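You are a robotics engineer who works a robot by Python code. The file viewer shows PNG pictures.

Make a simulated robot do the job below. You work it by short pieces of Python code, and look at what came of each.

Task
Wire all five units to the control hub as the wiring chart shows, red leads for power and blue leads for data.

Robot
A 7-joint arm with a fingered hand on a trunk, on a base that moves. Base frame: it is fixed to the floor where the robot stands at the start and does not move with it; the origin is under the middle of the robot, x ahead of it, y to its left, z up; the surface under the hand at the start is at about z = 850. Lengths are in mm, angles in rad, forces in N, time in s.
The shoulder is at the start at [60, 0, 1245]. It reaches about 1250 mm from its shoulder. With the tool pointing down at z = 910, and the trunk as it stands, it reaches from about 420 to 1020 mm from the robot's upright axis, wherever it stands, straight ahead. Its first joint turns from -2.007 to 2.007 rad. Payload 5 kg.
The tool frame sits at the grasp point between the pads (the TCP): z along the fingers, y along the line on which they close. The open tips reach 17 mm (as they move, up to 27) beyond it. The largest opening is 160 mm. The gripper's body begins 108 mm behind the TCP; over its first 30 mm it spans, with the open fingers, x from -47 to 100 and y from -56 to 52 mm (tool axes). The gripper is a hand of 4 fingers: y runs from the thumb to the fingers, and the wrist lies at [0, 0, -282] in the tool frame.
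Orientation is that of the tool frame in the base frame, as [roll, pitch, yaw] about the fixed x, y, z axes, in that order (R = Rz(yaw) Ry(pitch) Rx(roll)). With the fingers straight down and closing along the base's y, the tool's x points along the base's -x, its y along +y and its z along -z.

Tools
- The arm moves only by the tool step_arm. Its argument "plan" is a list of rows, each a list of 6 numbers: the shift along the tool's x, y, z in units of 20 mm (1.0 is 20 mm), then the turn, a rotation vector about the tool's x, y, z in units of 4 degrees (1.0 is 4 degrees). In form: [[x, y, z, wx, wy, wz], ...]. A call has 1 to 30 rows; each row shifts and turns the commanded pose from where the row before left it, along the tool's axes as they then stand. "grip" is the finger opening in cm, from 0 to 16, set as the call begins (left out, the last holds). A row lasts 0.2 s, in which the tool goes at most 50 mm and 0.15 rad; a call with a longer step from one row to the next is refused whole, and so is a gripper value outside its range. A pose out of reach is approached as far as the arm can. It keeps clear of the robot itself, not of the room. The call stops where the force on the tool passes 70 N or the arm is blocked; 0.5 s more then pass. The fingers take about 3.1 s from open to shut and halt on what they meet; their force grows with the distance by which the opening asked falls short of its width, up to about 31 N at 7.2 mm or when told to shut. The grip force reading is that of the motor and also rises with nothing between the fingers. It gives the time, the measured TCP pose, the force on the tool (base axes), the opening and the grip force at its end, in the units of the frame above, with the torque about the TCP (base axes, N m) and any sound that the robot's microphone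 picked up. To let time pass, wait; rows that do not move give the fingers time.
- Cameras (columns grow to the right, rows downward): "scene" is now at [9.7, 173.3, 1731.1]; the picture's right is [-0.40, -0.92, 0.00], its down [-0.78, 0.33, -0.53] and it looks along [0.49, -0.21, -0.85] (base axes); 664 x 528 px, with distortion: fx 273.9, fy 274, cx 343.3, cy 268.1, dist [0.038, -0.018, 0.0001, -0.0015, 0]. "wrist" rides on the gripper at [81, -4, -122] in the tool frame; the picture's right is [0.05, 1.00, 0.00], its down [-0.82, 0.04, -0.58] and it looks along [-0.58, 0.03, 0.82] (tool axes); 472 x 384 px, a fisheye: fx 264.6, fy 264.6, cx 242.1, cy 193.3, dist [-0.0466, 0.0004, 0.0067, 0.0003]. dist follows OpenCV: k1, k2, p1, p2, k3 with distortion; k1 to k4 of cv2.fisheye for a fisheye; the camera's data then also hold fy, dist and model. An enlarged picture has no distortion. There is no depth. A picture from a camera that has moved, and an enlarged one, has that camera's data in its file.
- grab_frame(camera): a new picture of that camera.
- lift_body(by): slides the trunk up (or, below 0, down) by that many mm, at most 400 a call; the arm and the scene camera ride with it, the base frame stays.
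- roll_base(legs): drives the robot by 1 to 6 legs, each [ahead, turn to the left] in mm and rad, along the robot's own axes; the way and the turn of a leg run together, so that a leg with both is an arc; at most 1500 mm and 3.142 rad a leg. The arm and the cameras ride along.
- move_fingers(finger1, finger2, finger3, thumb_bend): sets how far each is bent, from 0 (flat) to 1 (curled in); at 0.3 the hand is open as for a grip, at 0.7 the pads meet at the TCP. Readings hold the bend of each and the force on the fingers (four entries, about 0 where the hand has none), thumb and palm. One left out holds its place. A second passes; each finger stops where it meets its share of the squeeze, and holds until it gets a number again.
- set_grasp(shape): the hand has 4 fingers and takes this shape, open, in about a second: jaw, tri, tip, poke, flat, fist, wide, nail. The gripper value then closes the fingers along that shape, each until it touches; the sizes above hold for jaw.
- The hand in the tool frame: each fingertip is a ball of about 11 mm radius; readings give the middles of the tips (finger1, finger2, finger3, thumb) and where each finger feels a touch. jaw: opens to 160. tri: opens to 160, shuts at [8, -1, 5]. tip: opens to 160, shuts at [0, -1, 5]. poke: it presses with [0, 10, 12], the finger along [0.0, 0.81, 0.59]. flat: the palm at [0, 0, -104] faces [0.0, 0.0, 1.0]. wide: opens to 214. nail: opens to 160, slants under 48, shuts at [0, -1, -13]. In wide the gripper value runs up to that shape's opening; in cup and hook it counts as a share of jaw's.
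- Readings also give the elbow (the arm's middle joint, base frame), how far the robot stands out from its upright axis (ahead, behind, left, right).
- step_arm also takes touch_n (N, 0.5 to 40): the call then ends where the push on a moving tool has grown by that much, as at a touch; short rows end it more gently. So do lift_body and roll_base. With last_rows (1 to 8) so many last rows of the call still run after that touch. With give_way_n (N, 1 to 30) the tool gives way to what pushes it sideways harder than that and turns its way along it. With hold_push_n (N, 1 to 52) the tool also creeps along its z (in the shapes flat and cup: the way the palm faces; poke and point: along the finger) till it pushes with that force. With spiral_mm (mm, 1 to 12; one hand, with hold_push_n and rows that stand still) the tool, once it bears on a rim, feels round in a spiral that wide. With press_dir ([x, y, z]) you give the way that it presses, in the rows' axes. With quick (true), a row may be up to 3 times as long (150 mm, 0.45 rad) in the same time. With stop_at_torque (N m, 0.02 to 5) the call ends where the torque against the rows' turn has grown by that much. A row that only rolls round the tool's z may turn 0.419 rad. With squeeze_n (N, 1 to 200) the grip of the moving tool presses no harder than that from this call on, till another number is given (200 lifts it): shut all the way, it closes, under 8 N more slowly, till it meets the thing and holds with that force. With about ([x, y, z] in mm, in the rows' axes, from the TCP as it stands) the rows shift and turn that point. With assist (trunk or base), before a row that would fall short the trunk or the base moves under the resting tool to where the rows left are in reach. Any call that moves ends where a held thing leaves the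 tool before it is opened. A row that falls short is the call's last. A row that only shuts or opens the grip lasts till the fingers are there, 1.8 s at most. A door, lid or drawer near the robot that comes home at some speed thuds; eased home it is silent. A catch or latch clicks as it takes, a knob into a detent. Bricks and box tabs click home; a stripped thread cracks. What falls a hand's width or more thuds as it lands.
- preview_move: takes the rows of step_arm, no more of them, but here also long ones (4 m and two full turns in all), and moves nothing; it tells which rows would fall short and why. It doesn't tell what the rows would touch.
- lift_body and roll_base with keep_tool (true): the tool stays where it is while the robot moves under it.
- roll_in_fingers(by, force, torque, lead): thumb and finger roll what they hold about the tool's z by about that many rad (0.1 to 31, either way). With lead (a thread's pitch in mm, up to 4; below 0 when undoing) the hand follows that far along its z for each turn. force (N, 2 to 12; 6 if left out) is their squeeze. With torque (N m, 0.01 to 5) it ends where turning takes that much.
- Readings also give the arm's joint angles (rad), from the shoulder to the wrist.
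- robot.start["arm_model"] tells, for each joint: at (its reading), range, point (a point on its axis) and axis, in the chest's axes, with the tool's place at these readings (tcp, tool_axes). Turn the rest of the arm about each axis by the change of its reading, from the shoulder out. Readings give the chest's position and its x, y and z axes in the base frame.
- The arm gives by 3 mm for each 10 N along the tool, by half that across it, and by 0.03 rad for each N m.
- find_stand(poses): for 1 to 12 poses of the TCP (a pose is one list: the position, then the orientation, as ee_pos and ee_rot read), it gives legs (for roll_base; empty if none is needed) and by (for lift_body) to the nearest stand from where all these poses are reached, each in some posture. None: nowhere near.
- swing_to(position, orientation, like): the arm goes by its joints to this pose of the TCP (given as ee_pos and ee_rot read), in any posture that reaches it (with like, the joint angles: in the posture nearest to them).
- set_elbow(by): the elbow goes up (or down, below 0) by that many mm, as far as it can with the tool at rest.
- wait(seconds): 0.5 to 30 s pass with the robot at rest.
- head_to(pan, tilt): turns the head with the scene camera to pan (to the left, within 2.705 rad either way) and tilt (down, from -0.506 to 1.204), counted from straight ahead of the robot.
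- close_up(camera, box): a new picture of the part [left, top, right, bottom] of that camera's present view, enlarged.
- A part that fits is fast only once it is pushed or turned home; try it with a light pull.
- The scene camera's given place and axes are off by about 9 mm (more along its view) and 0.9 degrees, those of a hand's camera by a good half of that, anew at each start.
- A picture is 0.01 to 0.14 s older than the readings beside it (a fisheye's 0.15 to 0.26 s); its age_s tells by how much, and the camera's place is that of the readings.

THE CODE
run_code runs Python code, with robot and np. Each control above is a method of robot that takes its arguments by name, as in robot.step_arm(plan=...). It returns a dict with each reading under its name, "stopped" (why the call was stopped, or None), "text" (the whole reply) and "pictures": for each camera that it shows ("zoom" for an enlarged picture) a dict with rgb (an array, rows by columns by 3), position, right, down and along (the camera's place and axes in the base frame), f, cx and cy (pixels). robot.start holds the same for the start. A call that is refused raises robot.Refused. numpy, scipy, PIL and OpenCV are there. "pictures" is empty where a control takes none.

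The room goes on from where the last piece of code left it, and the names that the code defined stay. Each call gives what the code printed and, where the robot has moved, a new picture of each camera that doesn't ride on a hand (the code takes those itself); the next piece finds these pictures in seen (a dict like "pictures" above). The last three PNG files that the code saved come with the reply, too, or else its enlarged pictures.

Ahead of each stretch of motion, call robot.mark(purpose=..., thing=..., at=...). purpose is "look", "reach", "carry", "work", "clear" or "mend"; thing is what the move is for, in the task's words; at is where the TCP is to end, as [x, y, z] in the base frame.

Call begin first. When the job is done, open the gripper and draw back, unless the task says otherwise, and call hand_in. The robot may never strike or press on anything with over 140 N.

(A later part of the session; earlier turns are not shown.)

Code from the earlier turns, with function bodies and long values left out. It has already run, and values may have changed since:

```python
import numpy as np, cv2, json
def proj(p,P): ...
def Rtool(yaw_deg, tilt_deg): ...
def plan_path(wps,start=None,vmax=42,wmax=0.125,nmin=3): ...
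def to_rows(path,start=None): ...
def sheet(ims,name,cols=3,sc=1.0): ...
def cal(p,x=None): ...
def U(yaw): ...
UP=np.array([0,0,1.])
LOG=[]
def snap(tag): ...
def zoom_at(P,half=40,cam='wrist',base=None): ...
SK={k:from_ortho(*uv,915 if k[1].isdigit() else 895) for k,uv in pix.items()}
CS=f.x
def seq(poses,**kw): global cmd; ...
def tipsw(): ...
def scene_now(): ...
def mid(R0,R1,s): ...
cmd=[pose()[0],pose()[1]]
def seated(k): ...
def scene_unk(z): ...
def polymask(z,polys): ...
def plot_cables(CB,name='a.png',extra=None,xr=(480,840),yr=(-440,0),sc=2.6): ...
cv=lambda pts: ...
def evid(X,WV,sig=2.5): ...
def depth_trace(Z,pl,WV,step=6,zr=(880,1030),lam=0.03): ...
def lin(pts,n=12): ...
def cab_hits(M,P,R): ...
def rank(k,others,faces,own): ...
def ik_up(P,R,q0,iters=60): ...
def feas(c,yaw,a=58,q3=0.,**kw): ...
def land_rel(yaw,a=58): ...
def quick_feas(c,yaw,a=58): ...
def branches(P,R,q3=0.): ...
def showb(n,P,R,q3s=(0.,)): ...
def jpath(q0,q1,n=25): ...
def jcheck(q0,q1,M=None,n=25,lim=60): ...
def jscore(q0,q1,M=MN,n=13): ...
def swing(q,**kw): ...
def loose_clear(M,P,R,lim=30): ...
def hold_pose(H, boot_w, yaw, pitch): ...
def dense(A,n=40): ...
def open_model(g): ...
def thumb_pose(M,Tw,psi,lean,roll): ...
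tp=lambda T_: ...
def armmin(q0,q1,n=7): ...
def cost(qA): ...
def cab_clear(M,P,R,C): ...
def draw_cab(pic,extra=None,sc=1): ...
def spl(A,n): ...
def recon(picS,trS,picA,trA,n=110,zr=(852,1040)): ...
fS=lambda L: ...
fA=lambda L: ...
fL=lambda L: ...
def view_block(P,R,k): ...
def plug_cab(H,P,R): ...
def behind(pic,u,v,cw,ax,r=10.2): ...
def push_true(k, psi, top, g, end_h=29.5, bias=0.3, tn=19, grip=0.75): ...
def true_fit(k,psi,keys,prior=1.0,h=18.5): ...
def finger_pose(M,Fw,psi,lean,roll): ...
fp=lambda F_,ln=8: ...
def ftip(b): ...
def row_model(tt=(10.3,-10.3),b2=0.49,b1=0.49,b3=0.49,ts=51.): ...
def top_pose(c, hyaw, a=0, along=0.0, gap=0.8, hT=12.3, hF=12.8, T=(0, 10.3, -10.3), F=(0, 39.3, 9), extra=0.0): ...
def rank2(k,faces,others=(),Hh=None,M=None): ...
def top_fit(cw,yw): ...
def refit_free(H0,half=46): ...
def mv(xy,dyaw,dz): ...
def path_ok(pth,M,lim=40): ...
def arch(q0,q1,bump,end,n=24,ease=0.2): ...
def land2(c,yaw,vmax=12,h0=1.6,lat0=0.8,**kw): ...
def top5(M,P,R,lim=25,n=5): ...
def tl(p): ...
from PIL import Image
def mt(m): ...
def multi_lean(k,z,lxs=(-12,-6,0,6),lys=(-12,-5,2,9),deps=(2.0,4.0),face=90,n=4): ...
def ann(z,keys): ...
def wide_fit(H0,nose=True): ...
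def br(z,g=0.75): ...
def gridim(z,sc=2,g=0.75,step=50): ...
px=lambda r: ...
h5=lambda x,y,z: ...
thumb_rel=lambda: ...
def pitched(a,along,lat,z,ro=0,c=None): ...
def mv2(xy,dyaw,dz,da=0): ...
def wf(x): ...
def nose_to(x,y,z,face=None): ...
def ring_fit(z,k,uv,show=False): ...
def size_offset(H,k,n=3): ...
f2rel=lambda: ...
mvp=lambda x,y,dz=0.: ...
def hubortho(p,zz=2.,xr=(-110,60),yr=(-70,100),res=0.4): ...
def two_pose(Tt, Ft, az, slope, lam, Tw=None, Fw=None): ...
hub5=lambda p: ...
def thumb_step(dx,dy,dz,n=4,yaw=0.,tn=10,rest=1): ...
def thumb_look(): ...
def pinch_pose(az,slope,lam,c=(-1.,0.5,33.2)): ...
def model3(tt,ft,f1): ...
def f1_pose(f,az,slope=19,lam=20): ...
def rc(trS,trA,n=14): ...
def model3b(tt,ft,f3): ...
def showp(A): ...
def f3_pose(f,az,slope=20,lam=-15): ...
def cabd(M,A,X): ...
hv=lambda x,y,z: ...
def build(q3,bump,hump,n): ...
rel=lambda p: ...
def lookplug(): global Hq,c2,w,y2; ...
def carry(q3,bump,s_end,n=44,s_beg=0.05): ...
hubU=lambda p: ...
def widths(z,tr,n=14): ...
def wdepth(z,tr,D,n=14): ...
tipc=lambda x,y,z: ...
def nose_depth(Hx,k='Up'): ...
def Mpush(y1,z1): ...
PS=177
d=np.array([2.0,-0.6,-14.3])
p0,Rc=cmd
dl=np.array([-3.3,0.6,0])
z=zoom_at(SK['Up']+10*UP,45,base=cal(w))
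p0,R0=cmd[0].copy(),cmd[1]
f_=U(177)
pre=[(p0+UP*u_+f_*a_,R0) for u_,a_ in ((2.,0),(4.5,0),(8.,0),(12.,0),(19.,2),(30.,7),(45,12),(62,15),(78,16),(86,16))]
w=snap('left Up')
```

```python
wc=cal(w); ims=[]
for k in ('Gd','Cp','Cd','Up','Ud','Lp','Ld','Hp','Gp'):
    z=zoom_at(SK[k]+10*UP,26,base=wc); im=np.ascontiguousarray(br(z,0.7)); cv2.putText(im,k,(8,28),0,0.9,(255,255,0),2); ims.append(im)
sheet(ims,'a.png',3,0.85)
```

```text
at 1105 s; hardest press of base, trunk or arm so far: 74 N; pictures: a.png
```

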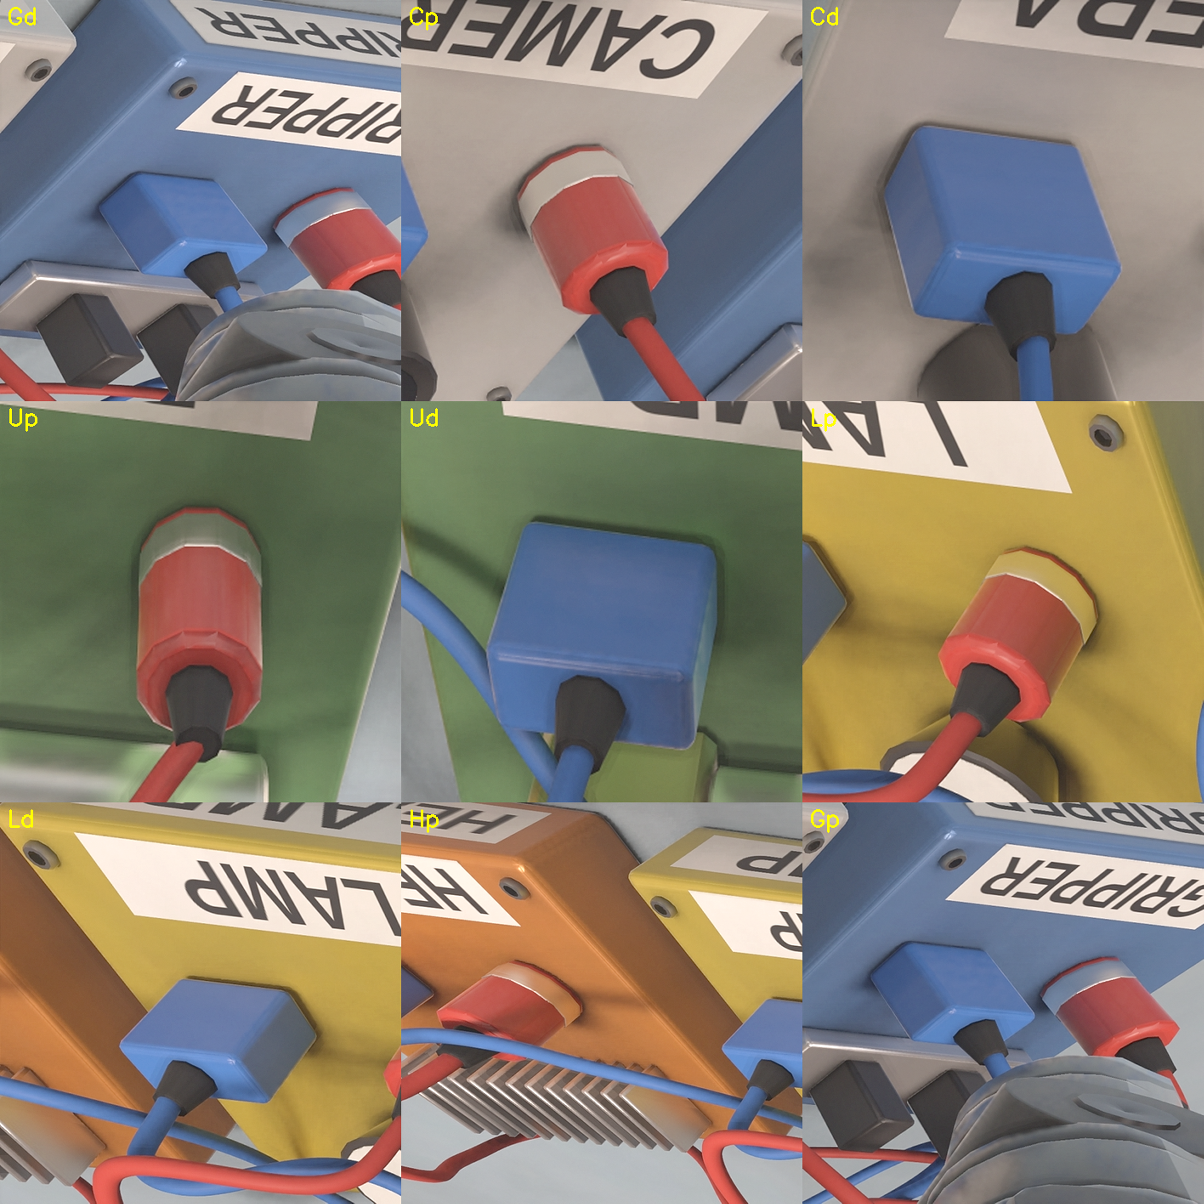

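```python
Rf=Rtool(160,-2); wps=[(np.array([575.,-130,1075]),mid(cmd[1],Rf,0.45)),(np.array([650.,-390,1130]),Rf)]
path=plan_path(wps,vmax=30); qs=path_ok(path,open_model(12),lim=80); print(np.array(qs).round(2)[[0,len(qs)//2,-1]]); print(robot.preview_move(plan=to_rows(path))['text'].split('\n')[0])
```

```text
arm axis distances {} end q [ 0.78  0.75  0.26  1.71 -0.27  0.69 -1.6 ] elbow [ 332. -252. 1730.]
  max dq 0.16 max step 30 mm 0.06 rad {'f2/plugCd': (78.6, '1/14'), 'f2/bootCd': (68.3, '1/14'), 'thumb/bootUd': (72.8, '1/14'), 'thumb/bootLp': (79.9, '1/14'), 'palm/chart': (78.0, '2/14')}
[[ 0.1   0.73 -0.09  2.47 -0.23 -0.46 -1.44]
 [ 0.63  0.62  0.23  2.1  -0.32  0.3  -1.46]
 [ 0.78  0.75  0.26  1.71 -0.27  0.69 -1.6 ]]
every row is in reach
at 1105 s; hardest press of base, trunk or arm so far: 74 N; pictures: scene
```

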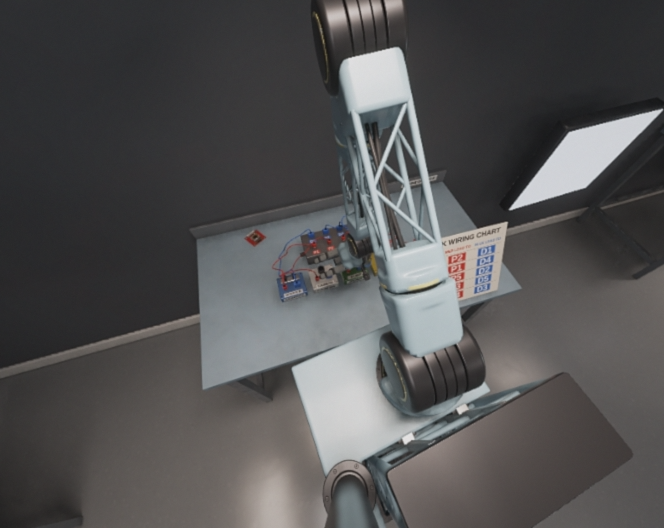

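```python
robot.mark(purpose='clear',thing='the wired hub and units',at=[float(v) for v in path[-1][0]])
r=seq(path+[path[-1]],grip=14.,squeeze_n=30)
w=snap('end'); Image.fromarray(cv2.resize(br(w,0.75),None,fx=2.2,fy=2.2,interpolation=cv2.INTER_CUBIC)).save('a.png')
s=scene_now(); zs=zoom_at(h5(-60,190,0),52,cam='scene',base=s); Image.fromarray(cv2.resize(br(zs,0.8),None,fx=2.2,fy=2.2,interpolation=cv2.INTER_CUBIC)).save('b.png')
```

```text
t 1108.9 stop None pos [649.5, -390.5, 1132.1] F [-0.8, 0.7, 0.2] T [0.06, 0.01, -0.01] q [0.752, 0.742, 0.234, 1.705, -0.246, 0.686, -1.618]
   bend [0.02, 0.35, 0.02, 0.35] ff [0.0, 0.0, 0.0, 0.0, 0.1, 0.1] tips [-0.4, 80.1, 7.3] [0.0, -82.6, 3.7] err [-0.5 -0.5  2.1] [-0.38  0.07  0.19]
   >> joints allow a turn about the tool's z of: [5.585, -1.92]
   >> hardest press of base, trunk or arm so far: 74 N
   >> stops so far: 1
at 1109 s; hardest press of base, trunk or arm so far: 74 N; pictures: scene, a.png, b.png
```

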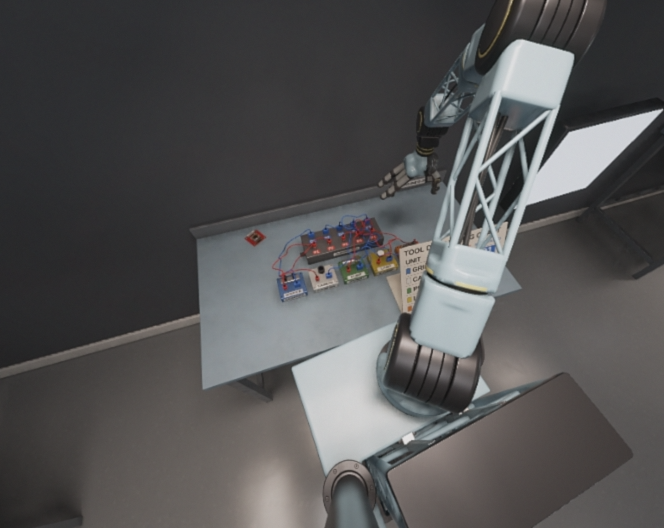

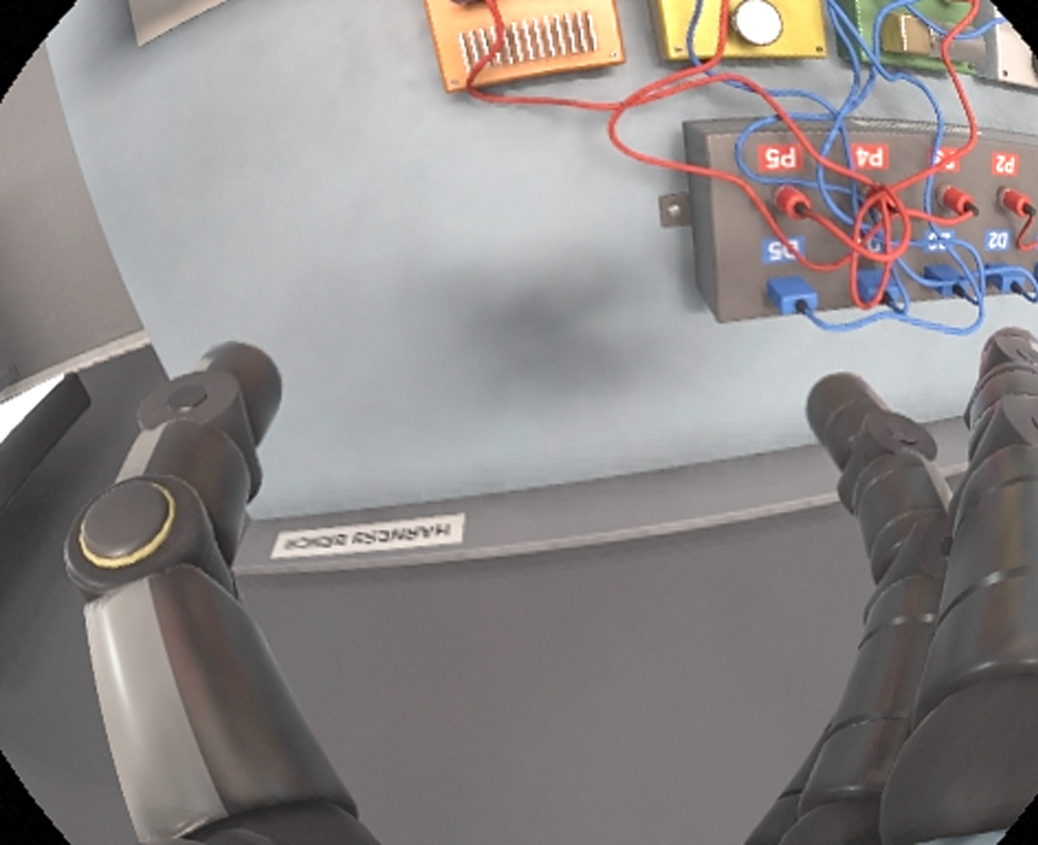

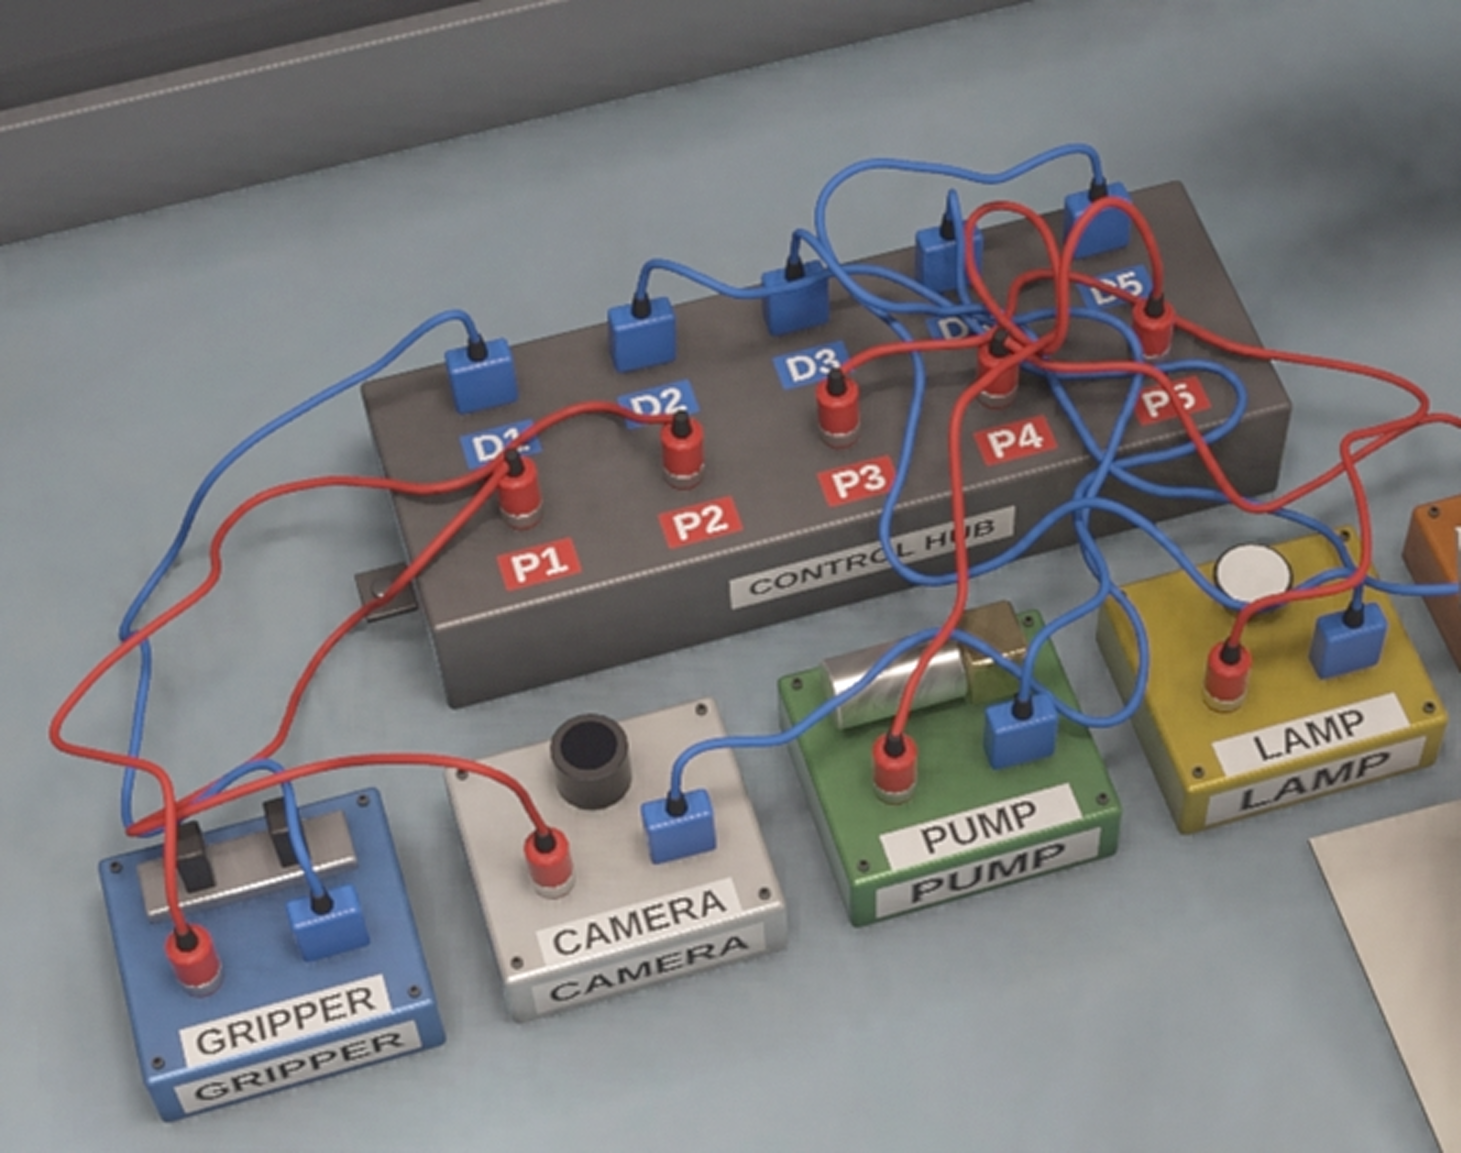

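```python
zs=zoom_at(h5(15,85,20),17,cam='scene',base=s); Image.fromarray(gridim(zs,g=0.7)).save('b.png'); zsA=cal(zs,CS)
wc=cal(w); z=zoom_at(h5(15,85,25),48,base=wc); Image.fromarray(gridim(z,g=0.75)).save('a.png'); zwA=cal(z)
z=zoom_at(h5(-65,40,0),48,base=wc); Image.fromarray(gridim(z,g=0.75)).save('c.png')
```

```text
at 1109 s; hardest press of base, trunk or arm so far: 74 N; pictures: b.png, a.png, c.png
```

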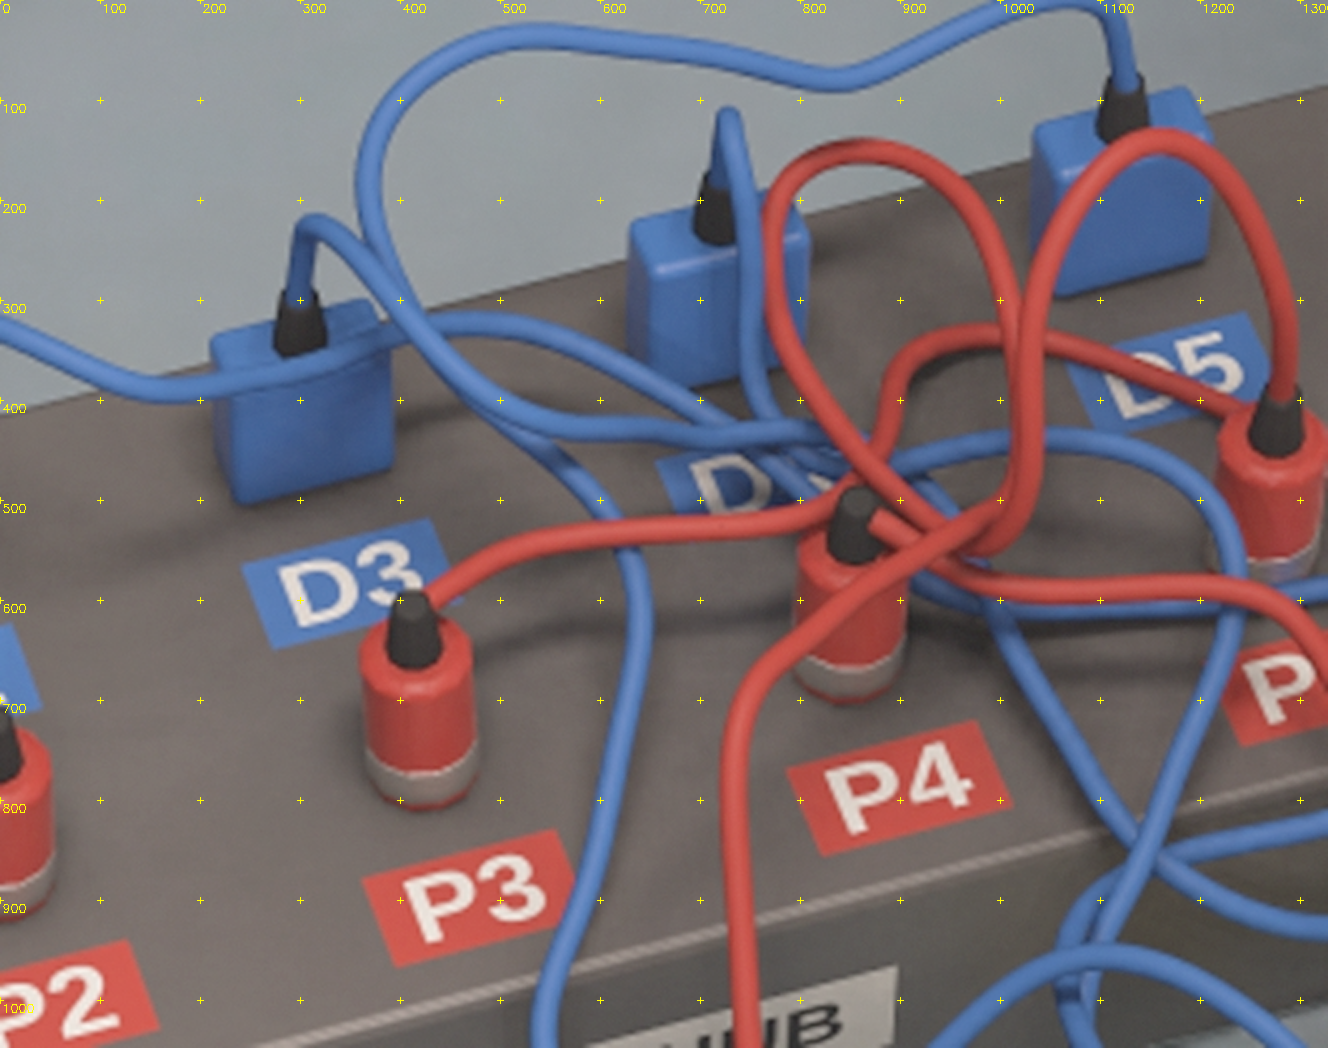

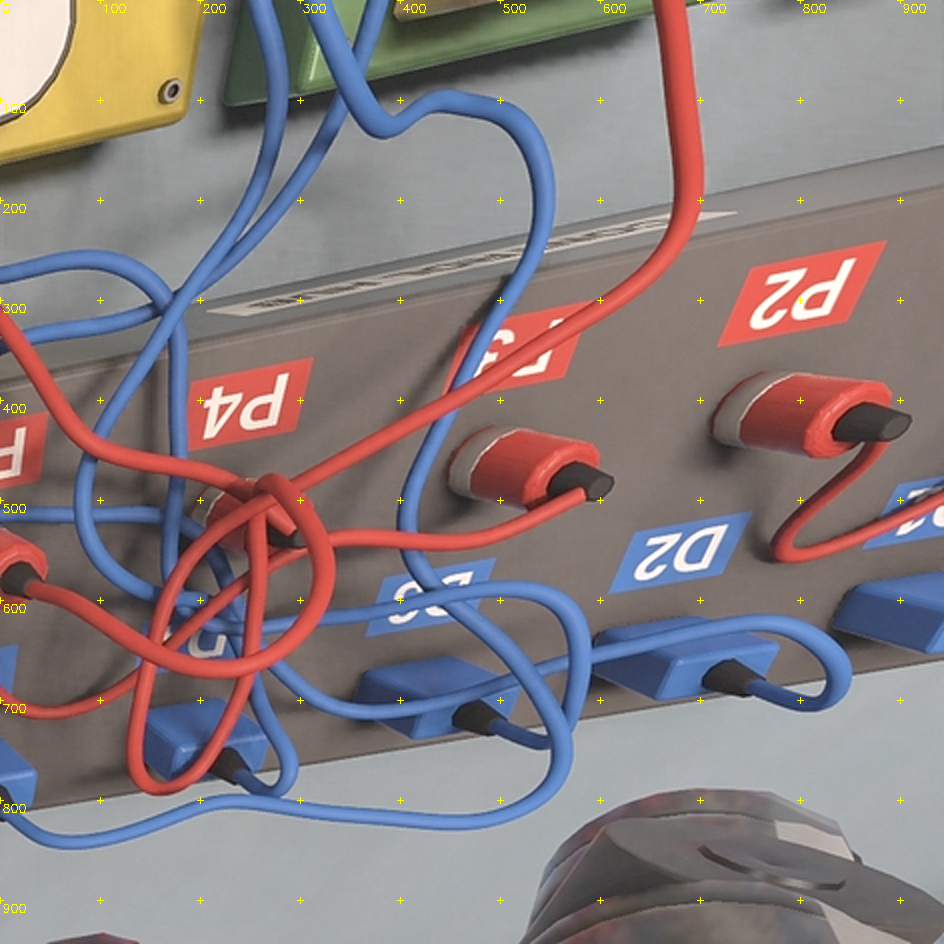

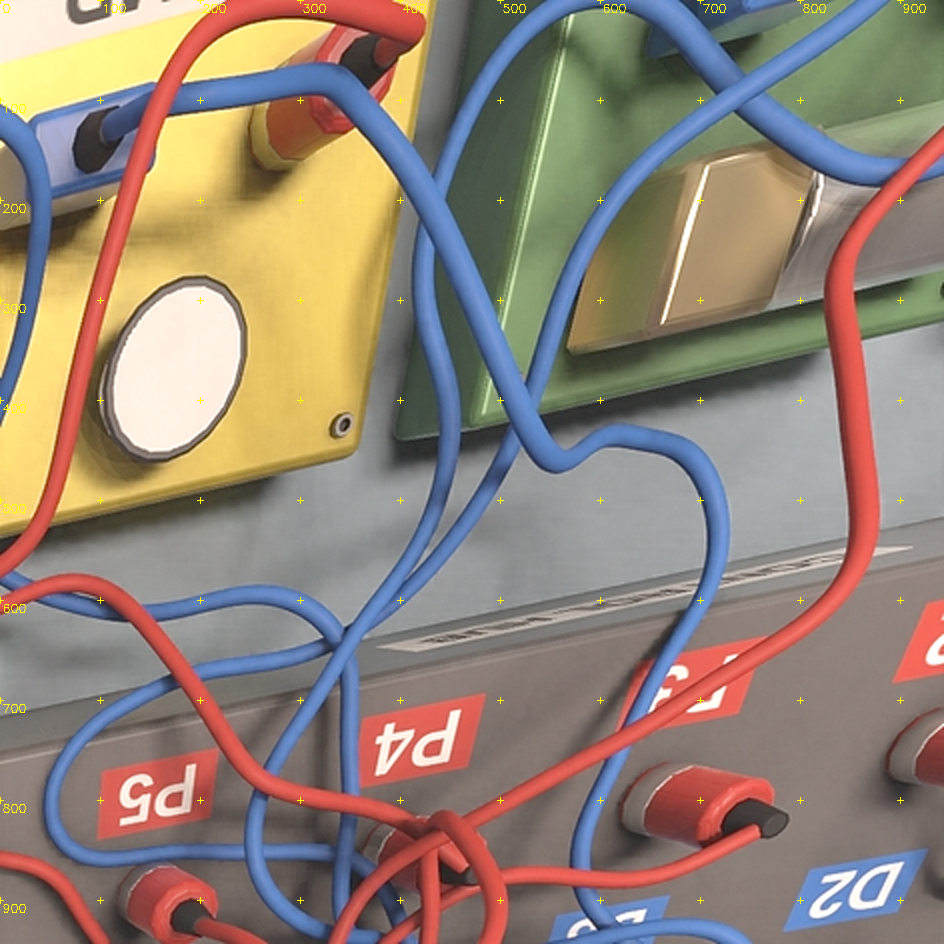

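```python
ims=[]
for k in ('P1','P2','P3','P4','P5','D1','D2','D3','D4','D5'):
    z=zoom_at(SK[k]+16*UP,8,cam='scene',base=s); zc=cal(z,CS); im=np.ascontiguousarray(br(z,0.75))
    for h_ in (0,28,38):
        u=proj(zc,SK[k]+h_*UP)[0]; cv2.drawMarker(im,(int(u[0]),int(u[1])),(255,255,0),0,14,2)
    cv2.putText(im,k,(8,40),0,1.3,(255,255,0),3); ims.append(cv2.resize(im[:,70:594],(330,330),interpolation=cv2.INTER_AREA))
for tag in ('left P5','ins Up'):
    L=[l for l in LOG if l['tag']==tag][0]; p_=cal(L['w']); u,v=proj(p_,(SK['Hd']+SK['Hp'])/2+14*UP)[0]; x0_=int(np.clip(u-40,0,392)); y0_=int(np.clip(v-40,0,304))
    im=cv2.resize(br(L['w'],0.7)[y0_:y0_+80,x0_:x0_+80],(330,330),interpolation=cv2.INTER_CUBIC); cv2.putText(im,'heater',(8,28),0,0.8,(255,255,0),2); ims.append(im)
sheet(ims,'a.png',4)
zs=zoom_at([927,245,852],14,cam='scene',base=s); im=np.ascontiguousarray(br(zs,0.8)); u=proj(cal(zs,CS),[927,245,852])[0]; cv2.drawMarker(im,(int(u[0]),int(u[1])),(255,255,0),0,20,2); Image.fromarray(im).save('b.png')
```

```text
at 1109 s; hardest press of base, trunk or arm so far: 74 N; pictures: a.png, b.png
```

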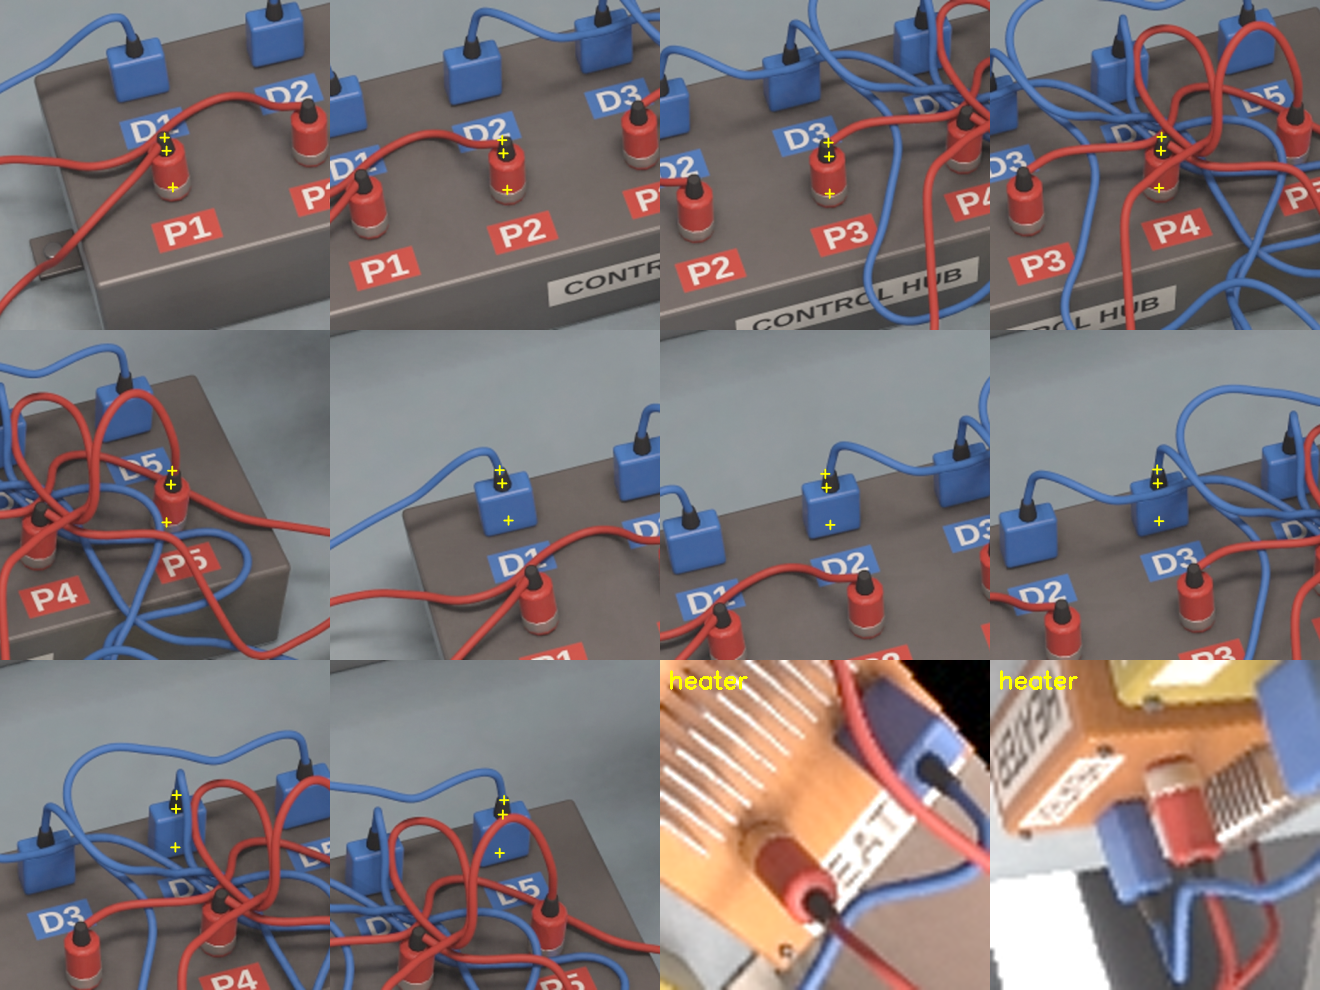

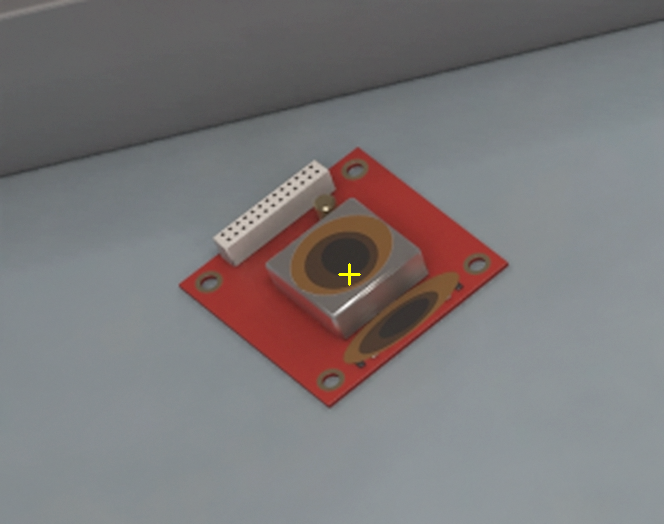

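```python
from PIL import Image
r = robot.grab_frame(camera="scene")
p = r["pictures"]["scene"]
Image.fromarray(np.asarray(p["rgb"]).astype(np.uint8)).resize((1328,1056), Image.LANCZOS).save("final_scene.png")
r2 = robot.grab_frame(camera="wrist")
p2 = r2["pictures"]["wrist"]
Image.fromarray(np.asarray(p2["rgb"]).astype(np.uint8)).resize((944,768), Image.LANCZOS).save("final_wrist.png")
print(r["text"][:800])
```

```text
taken
at 1109 s; hardest press of base, trunk or arm so far: 74 N; pictures: final_scene.png, final_wrist.png
```

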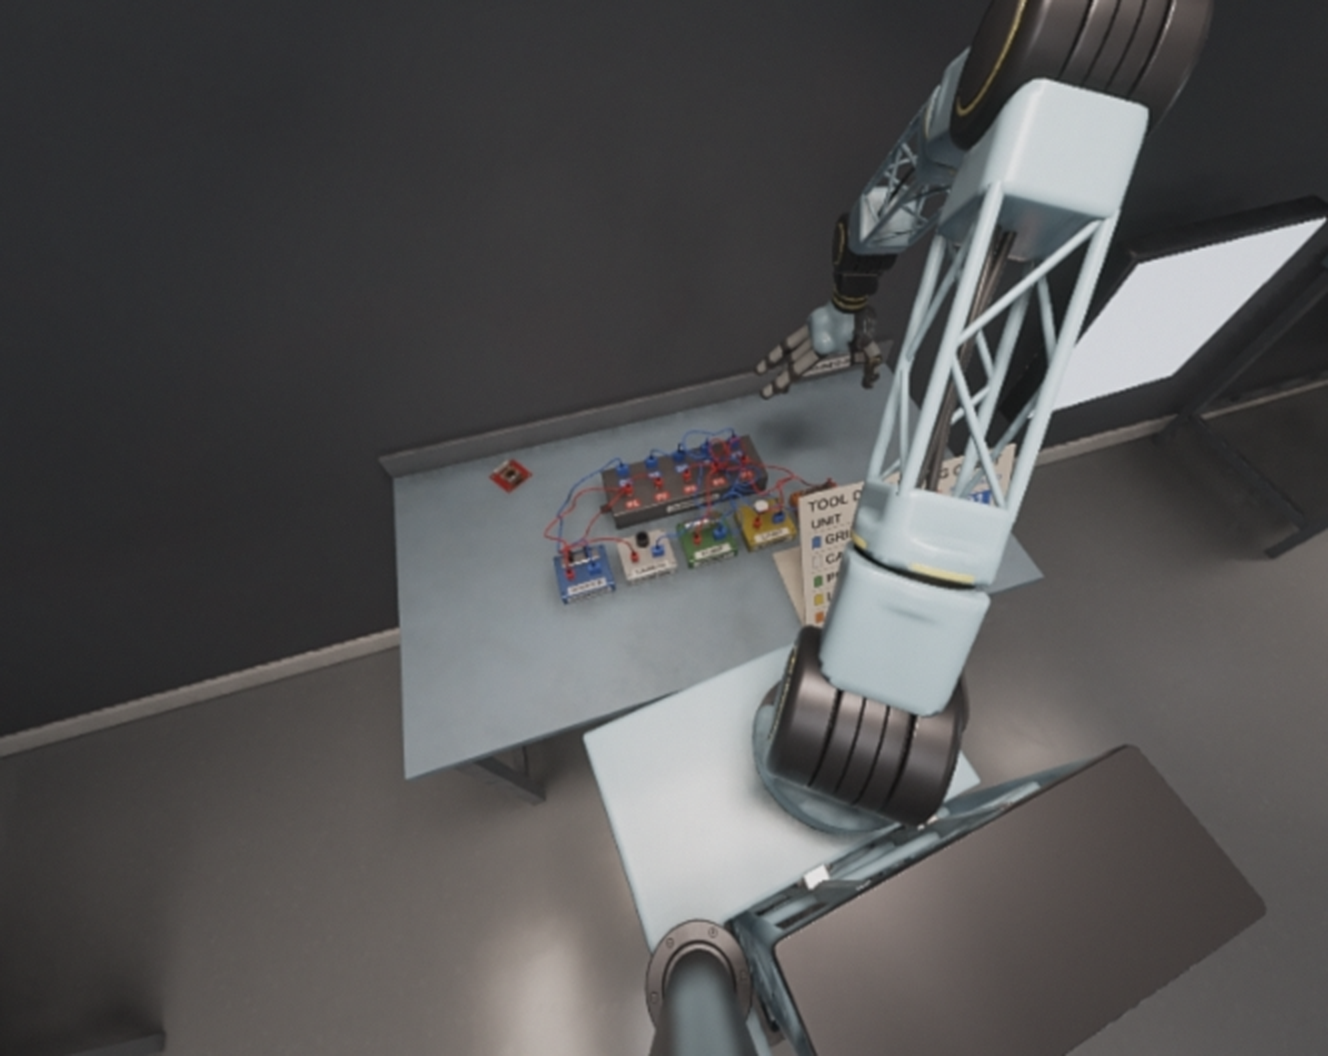

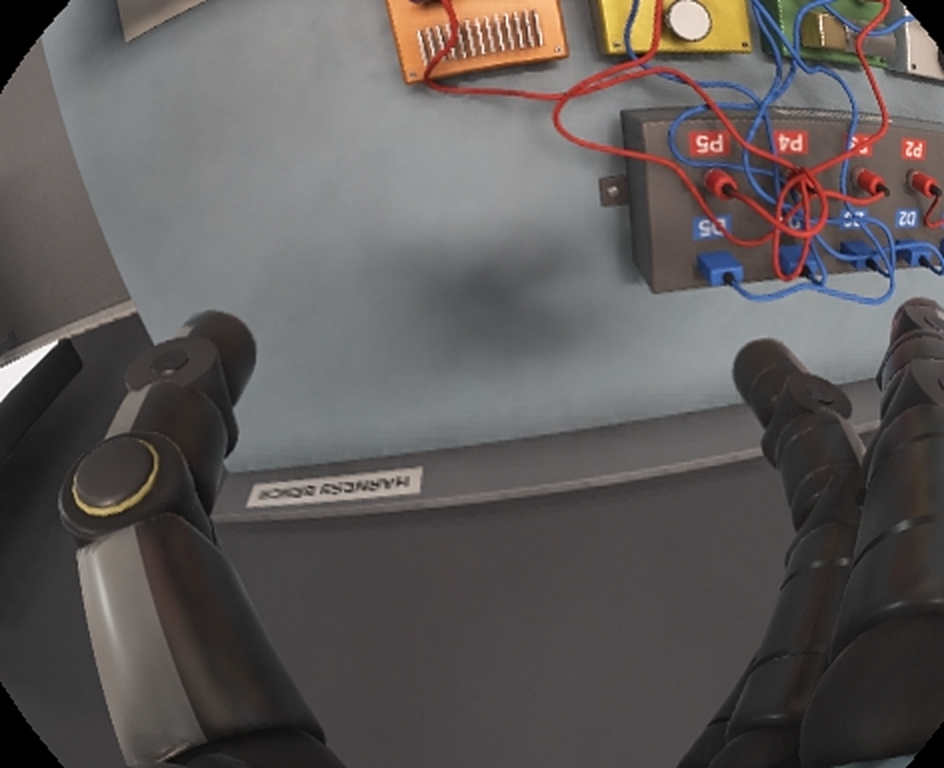

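Request:
hand_in()

```text
Handed in.
```

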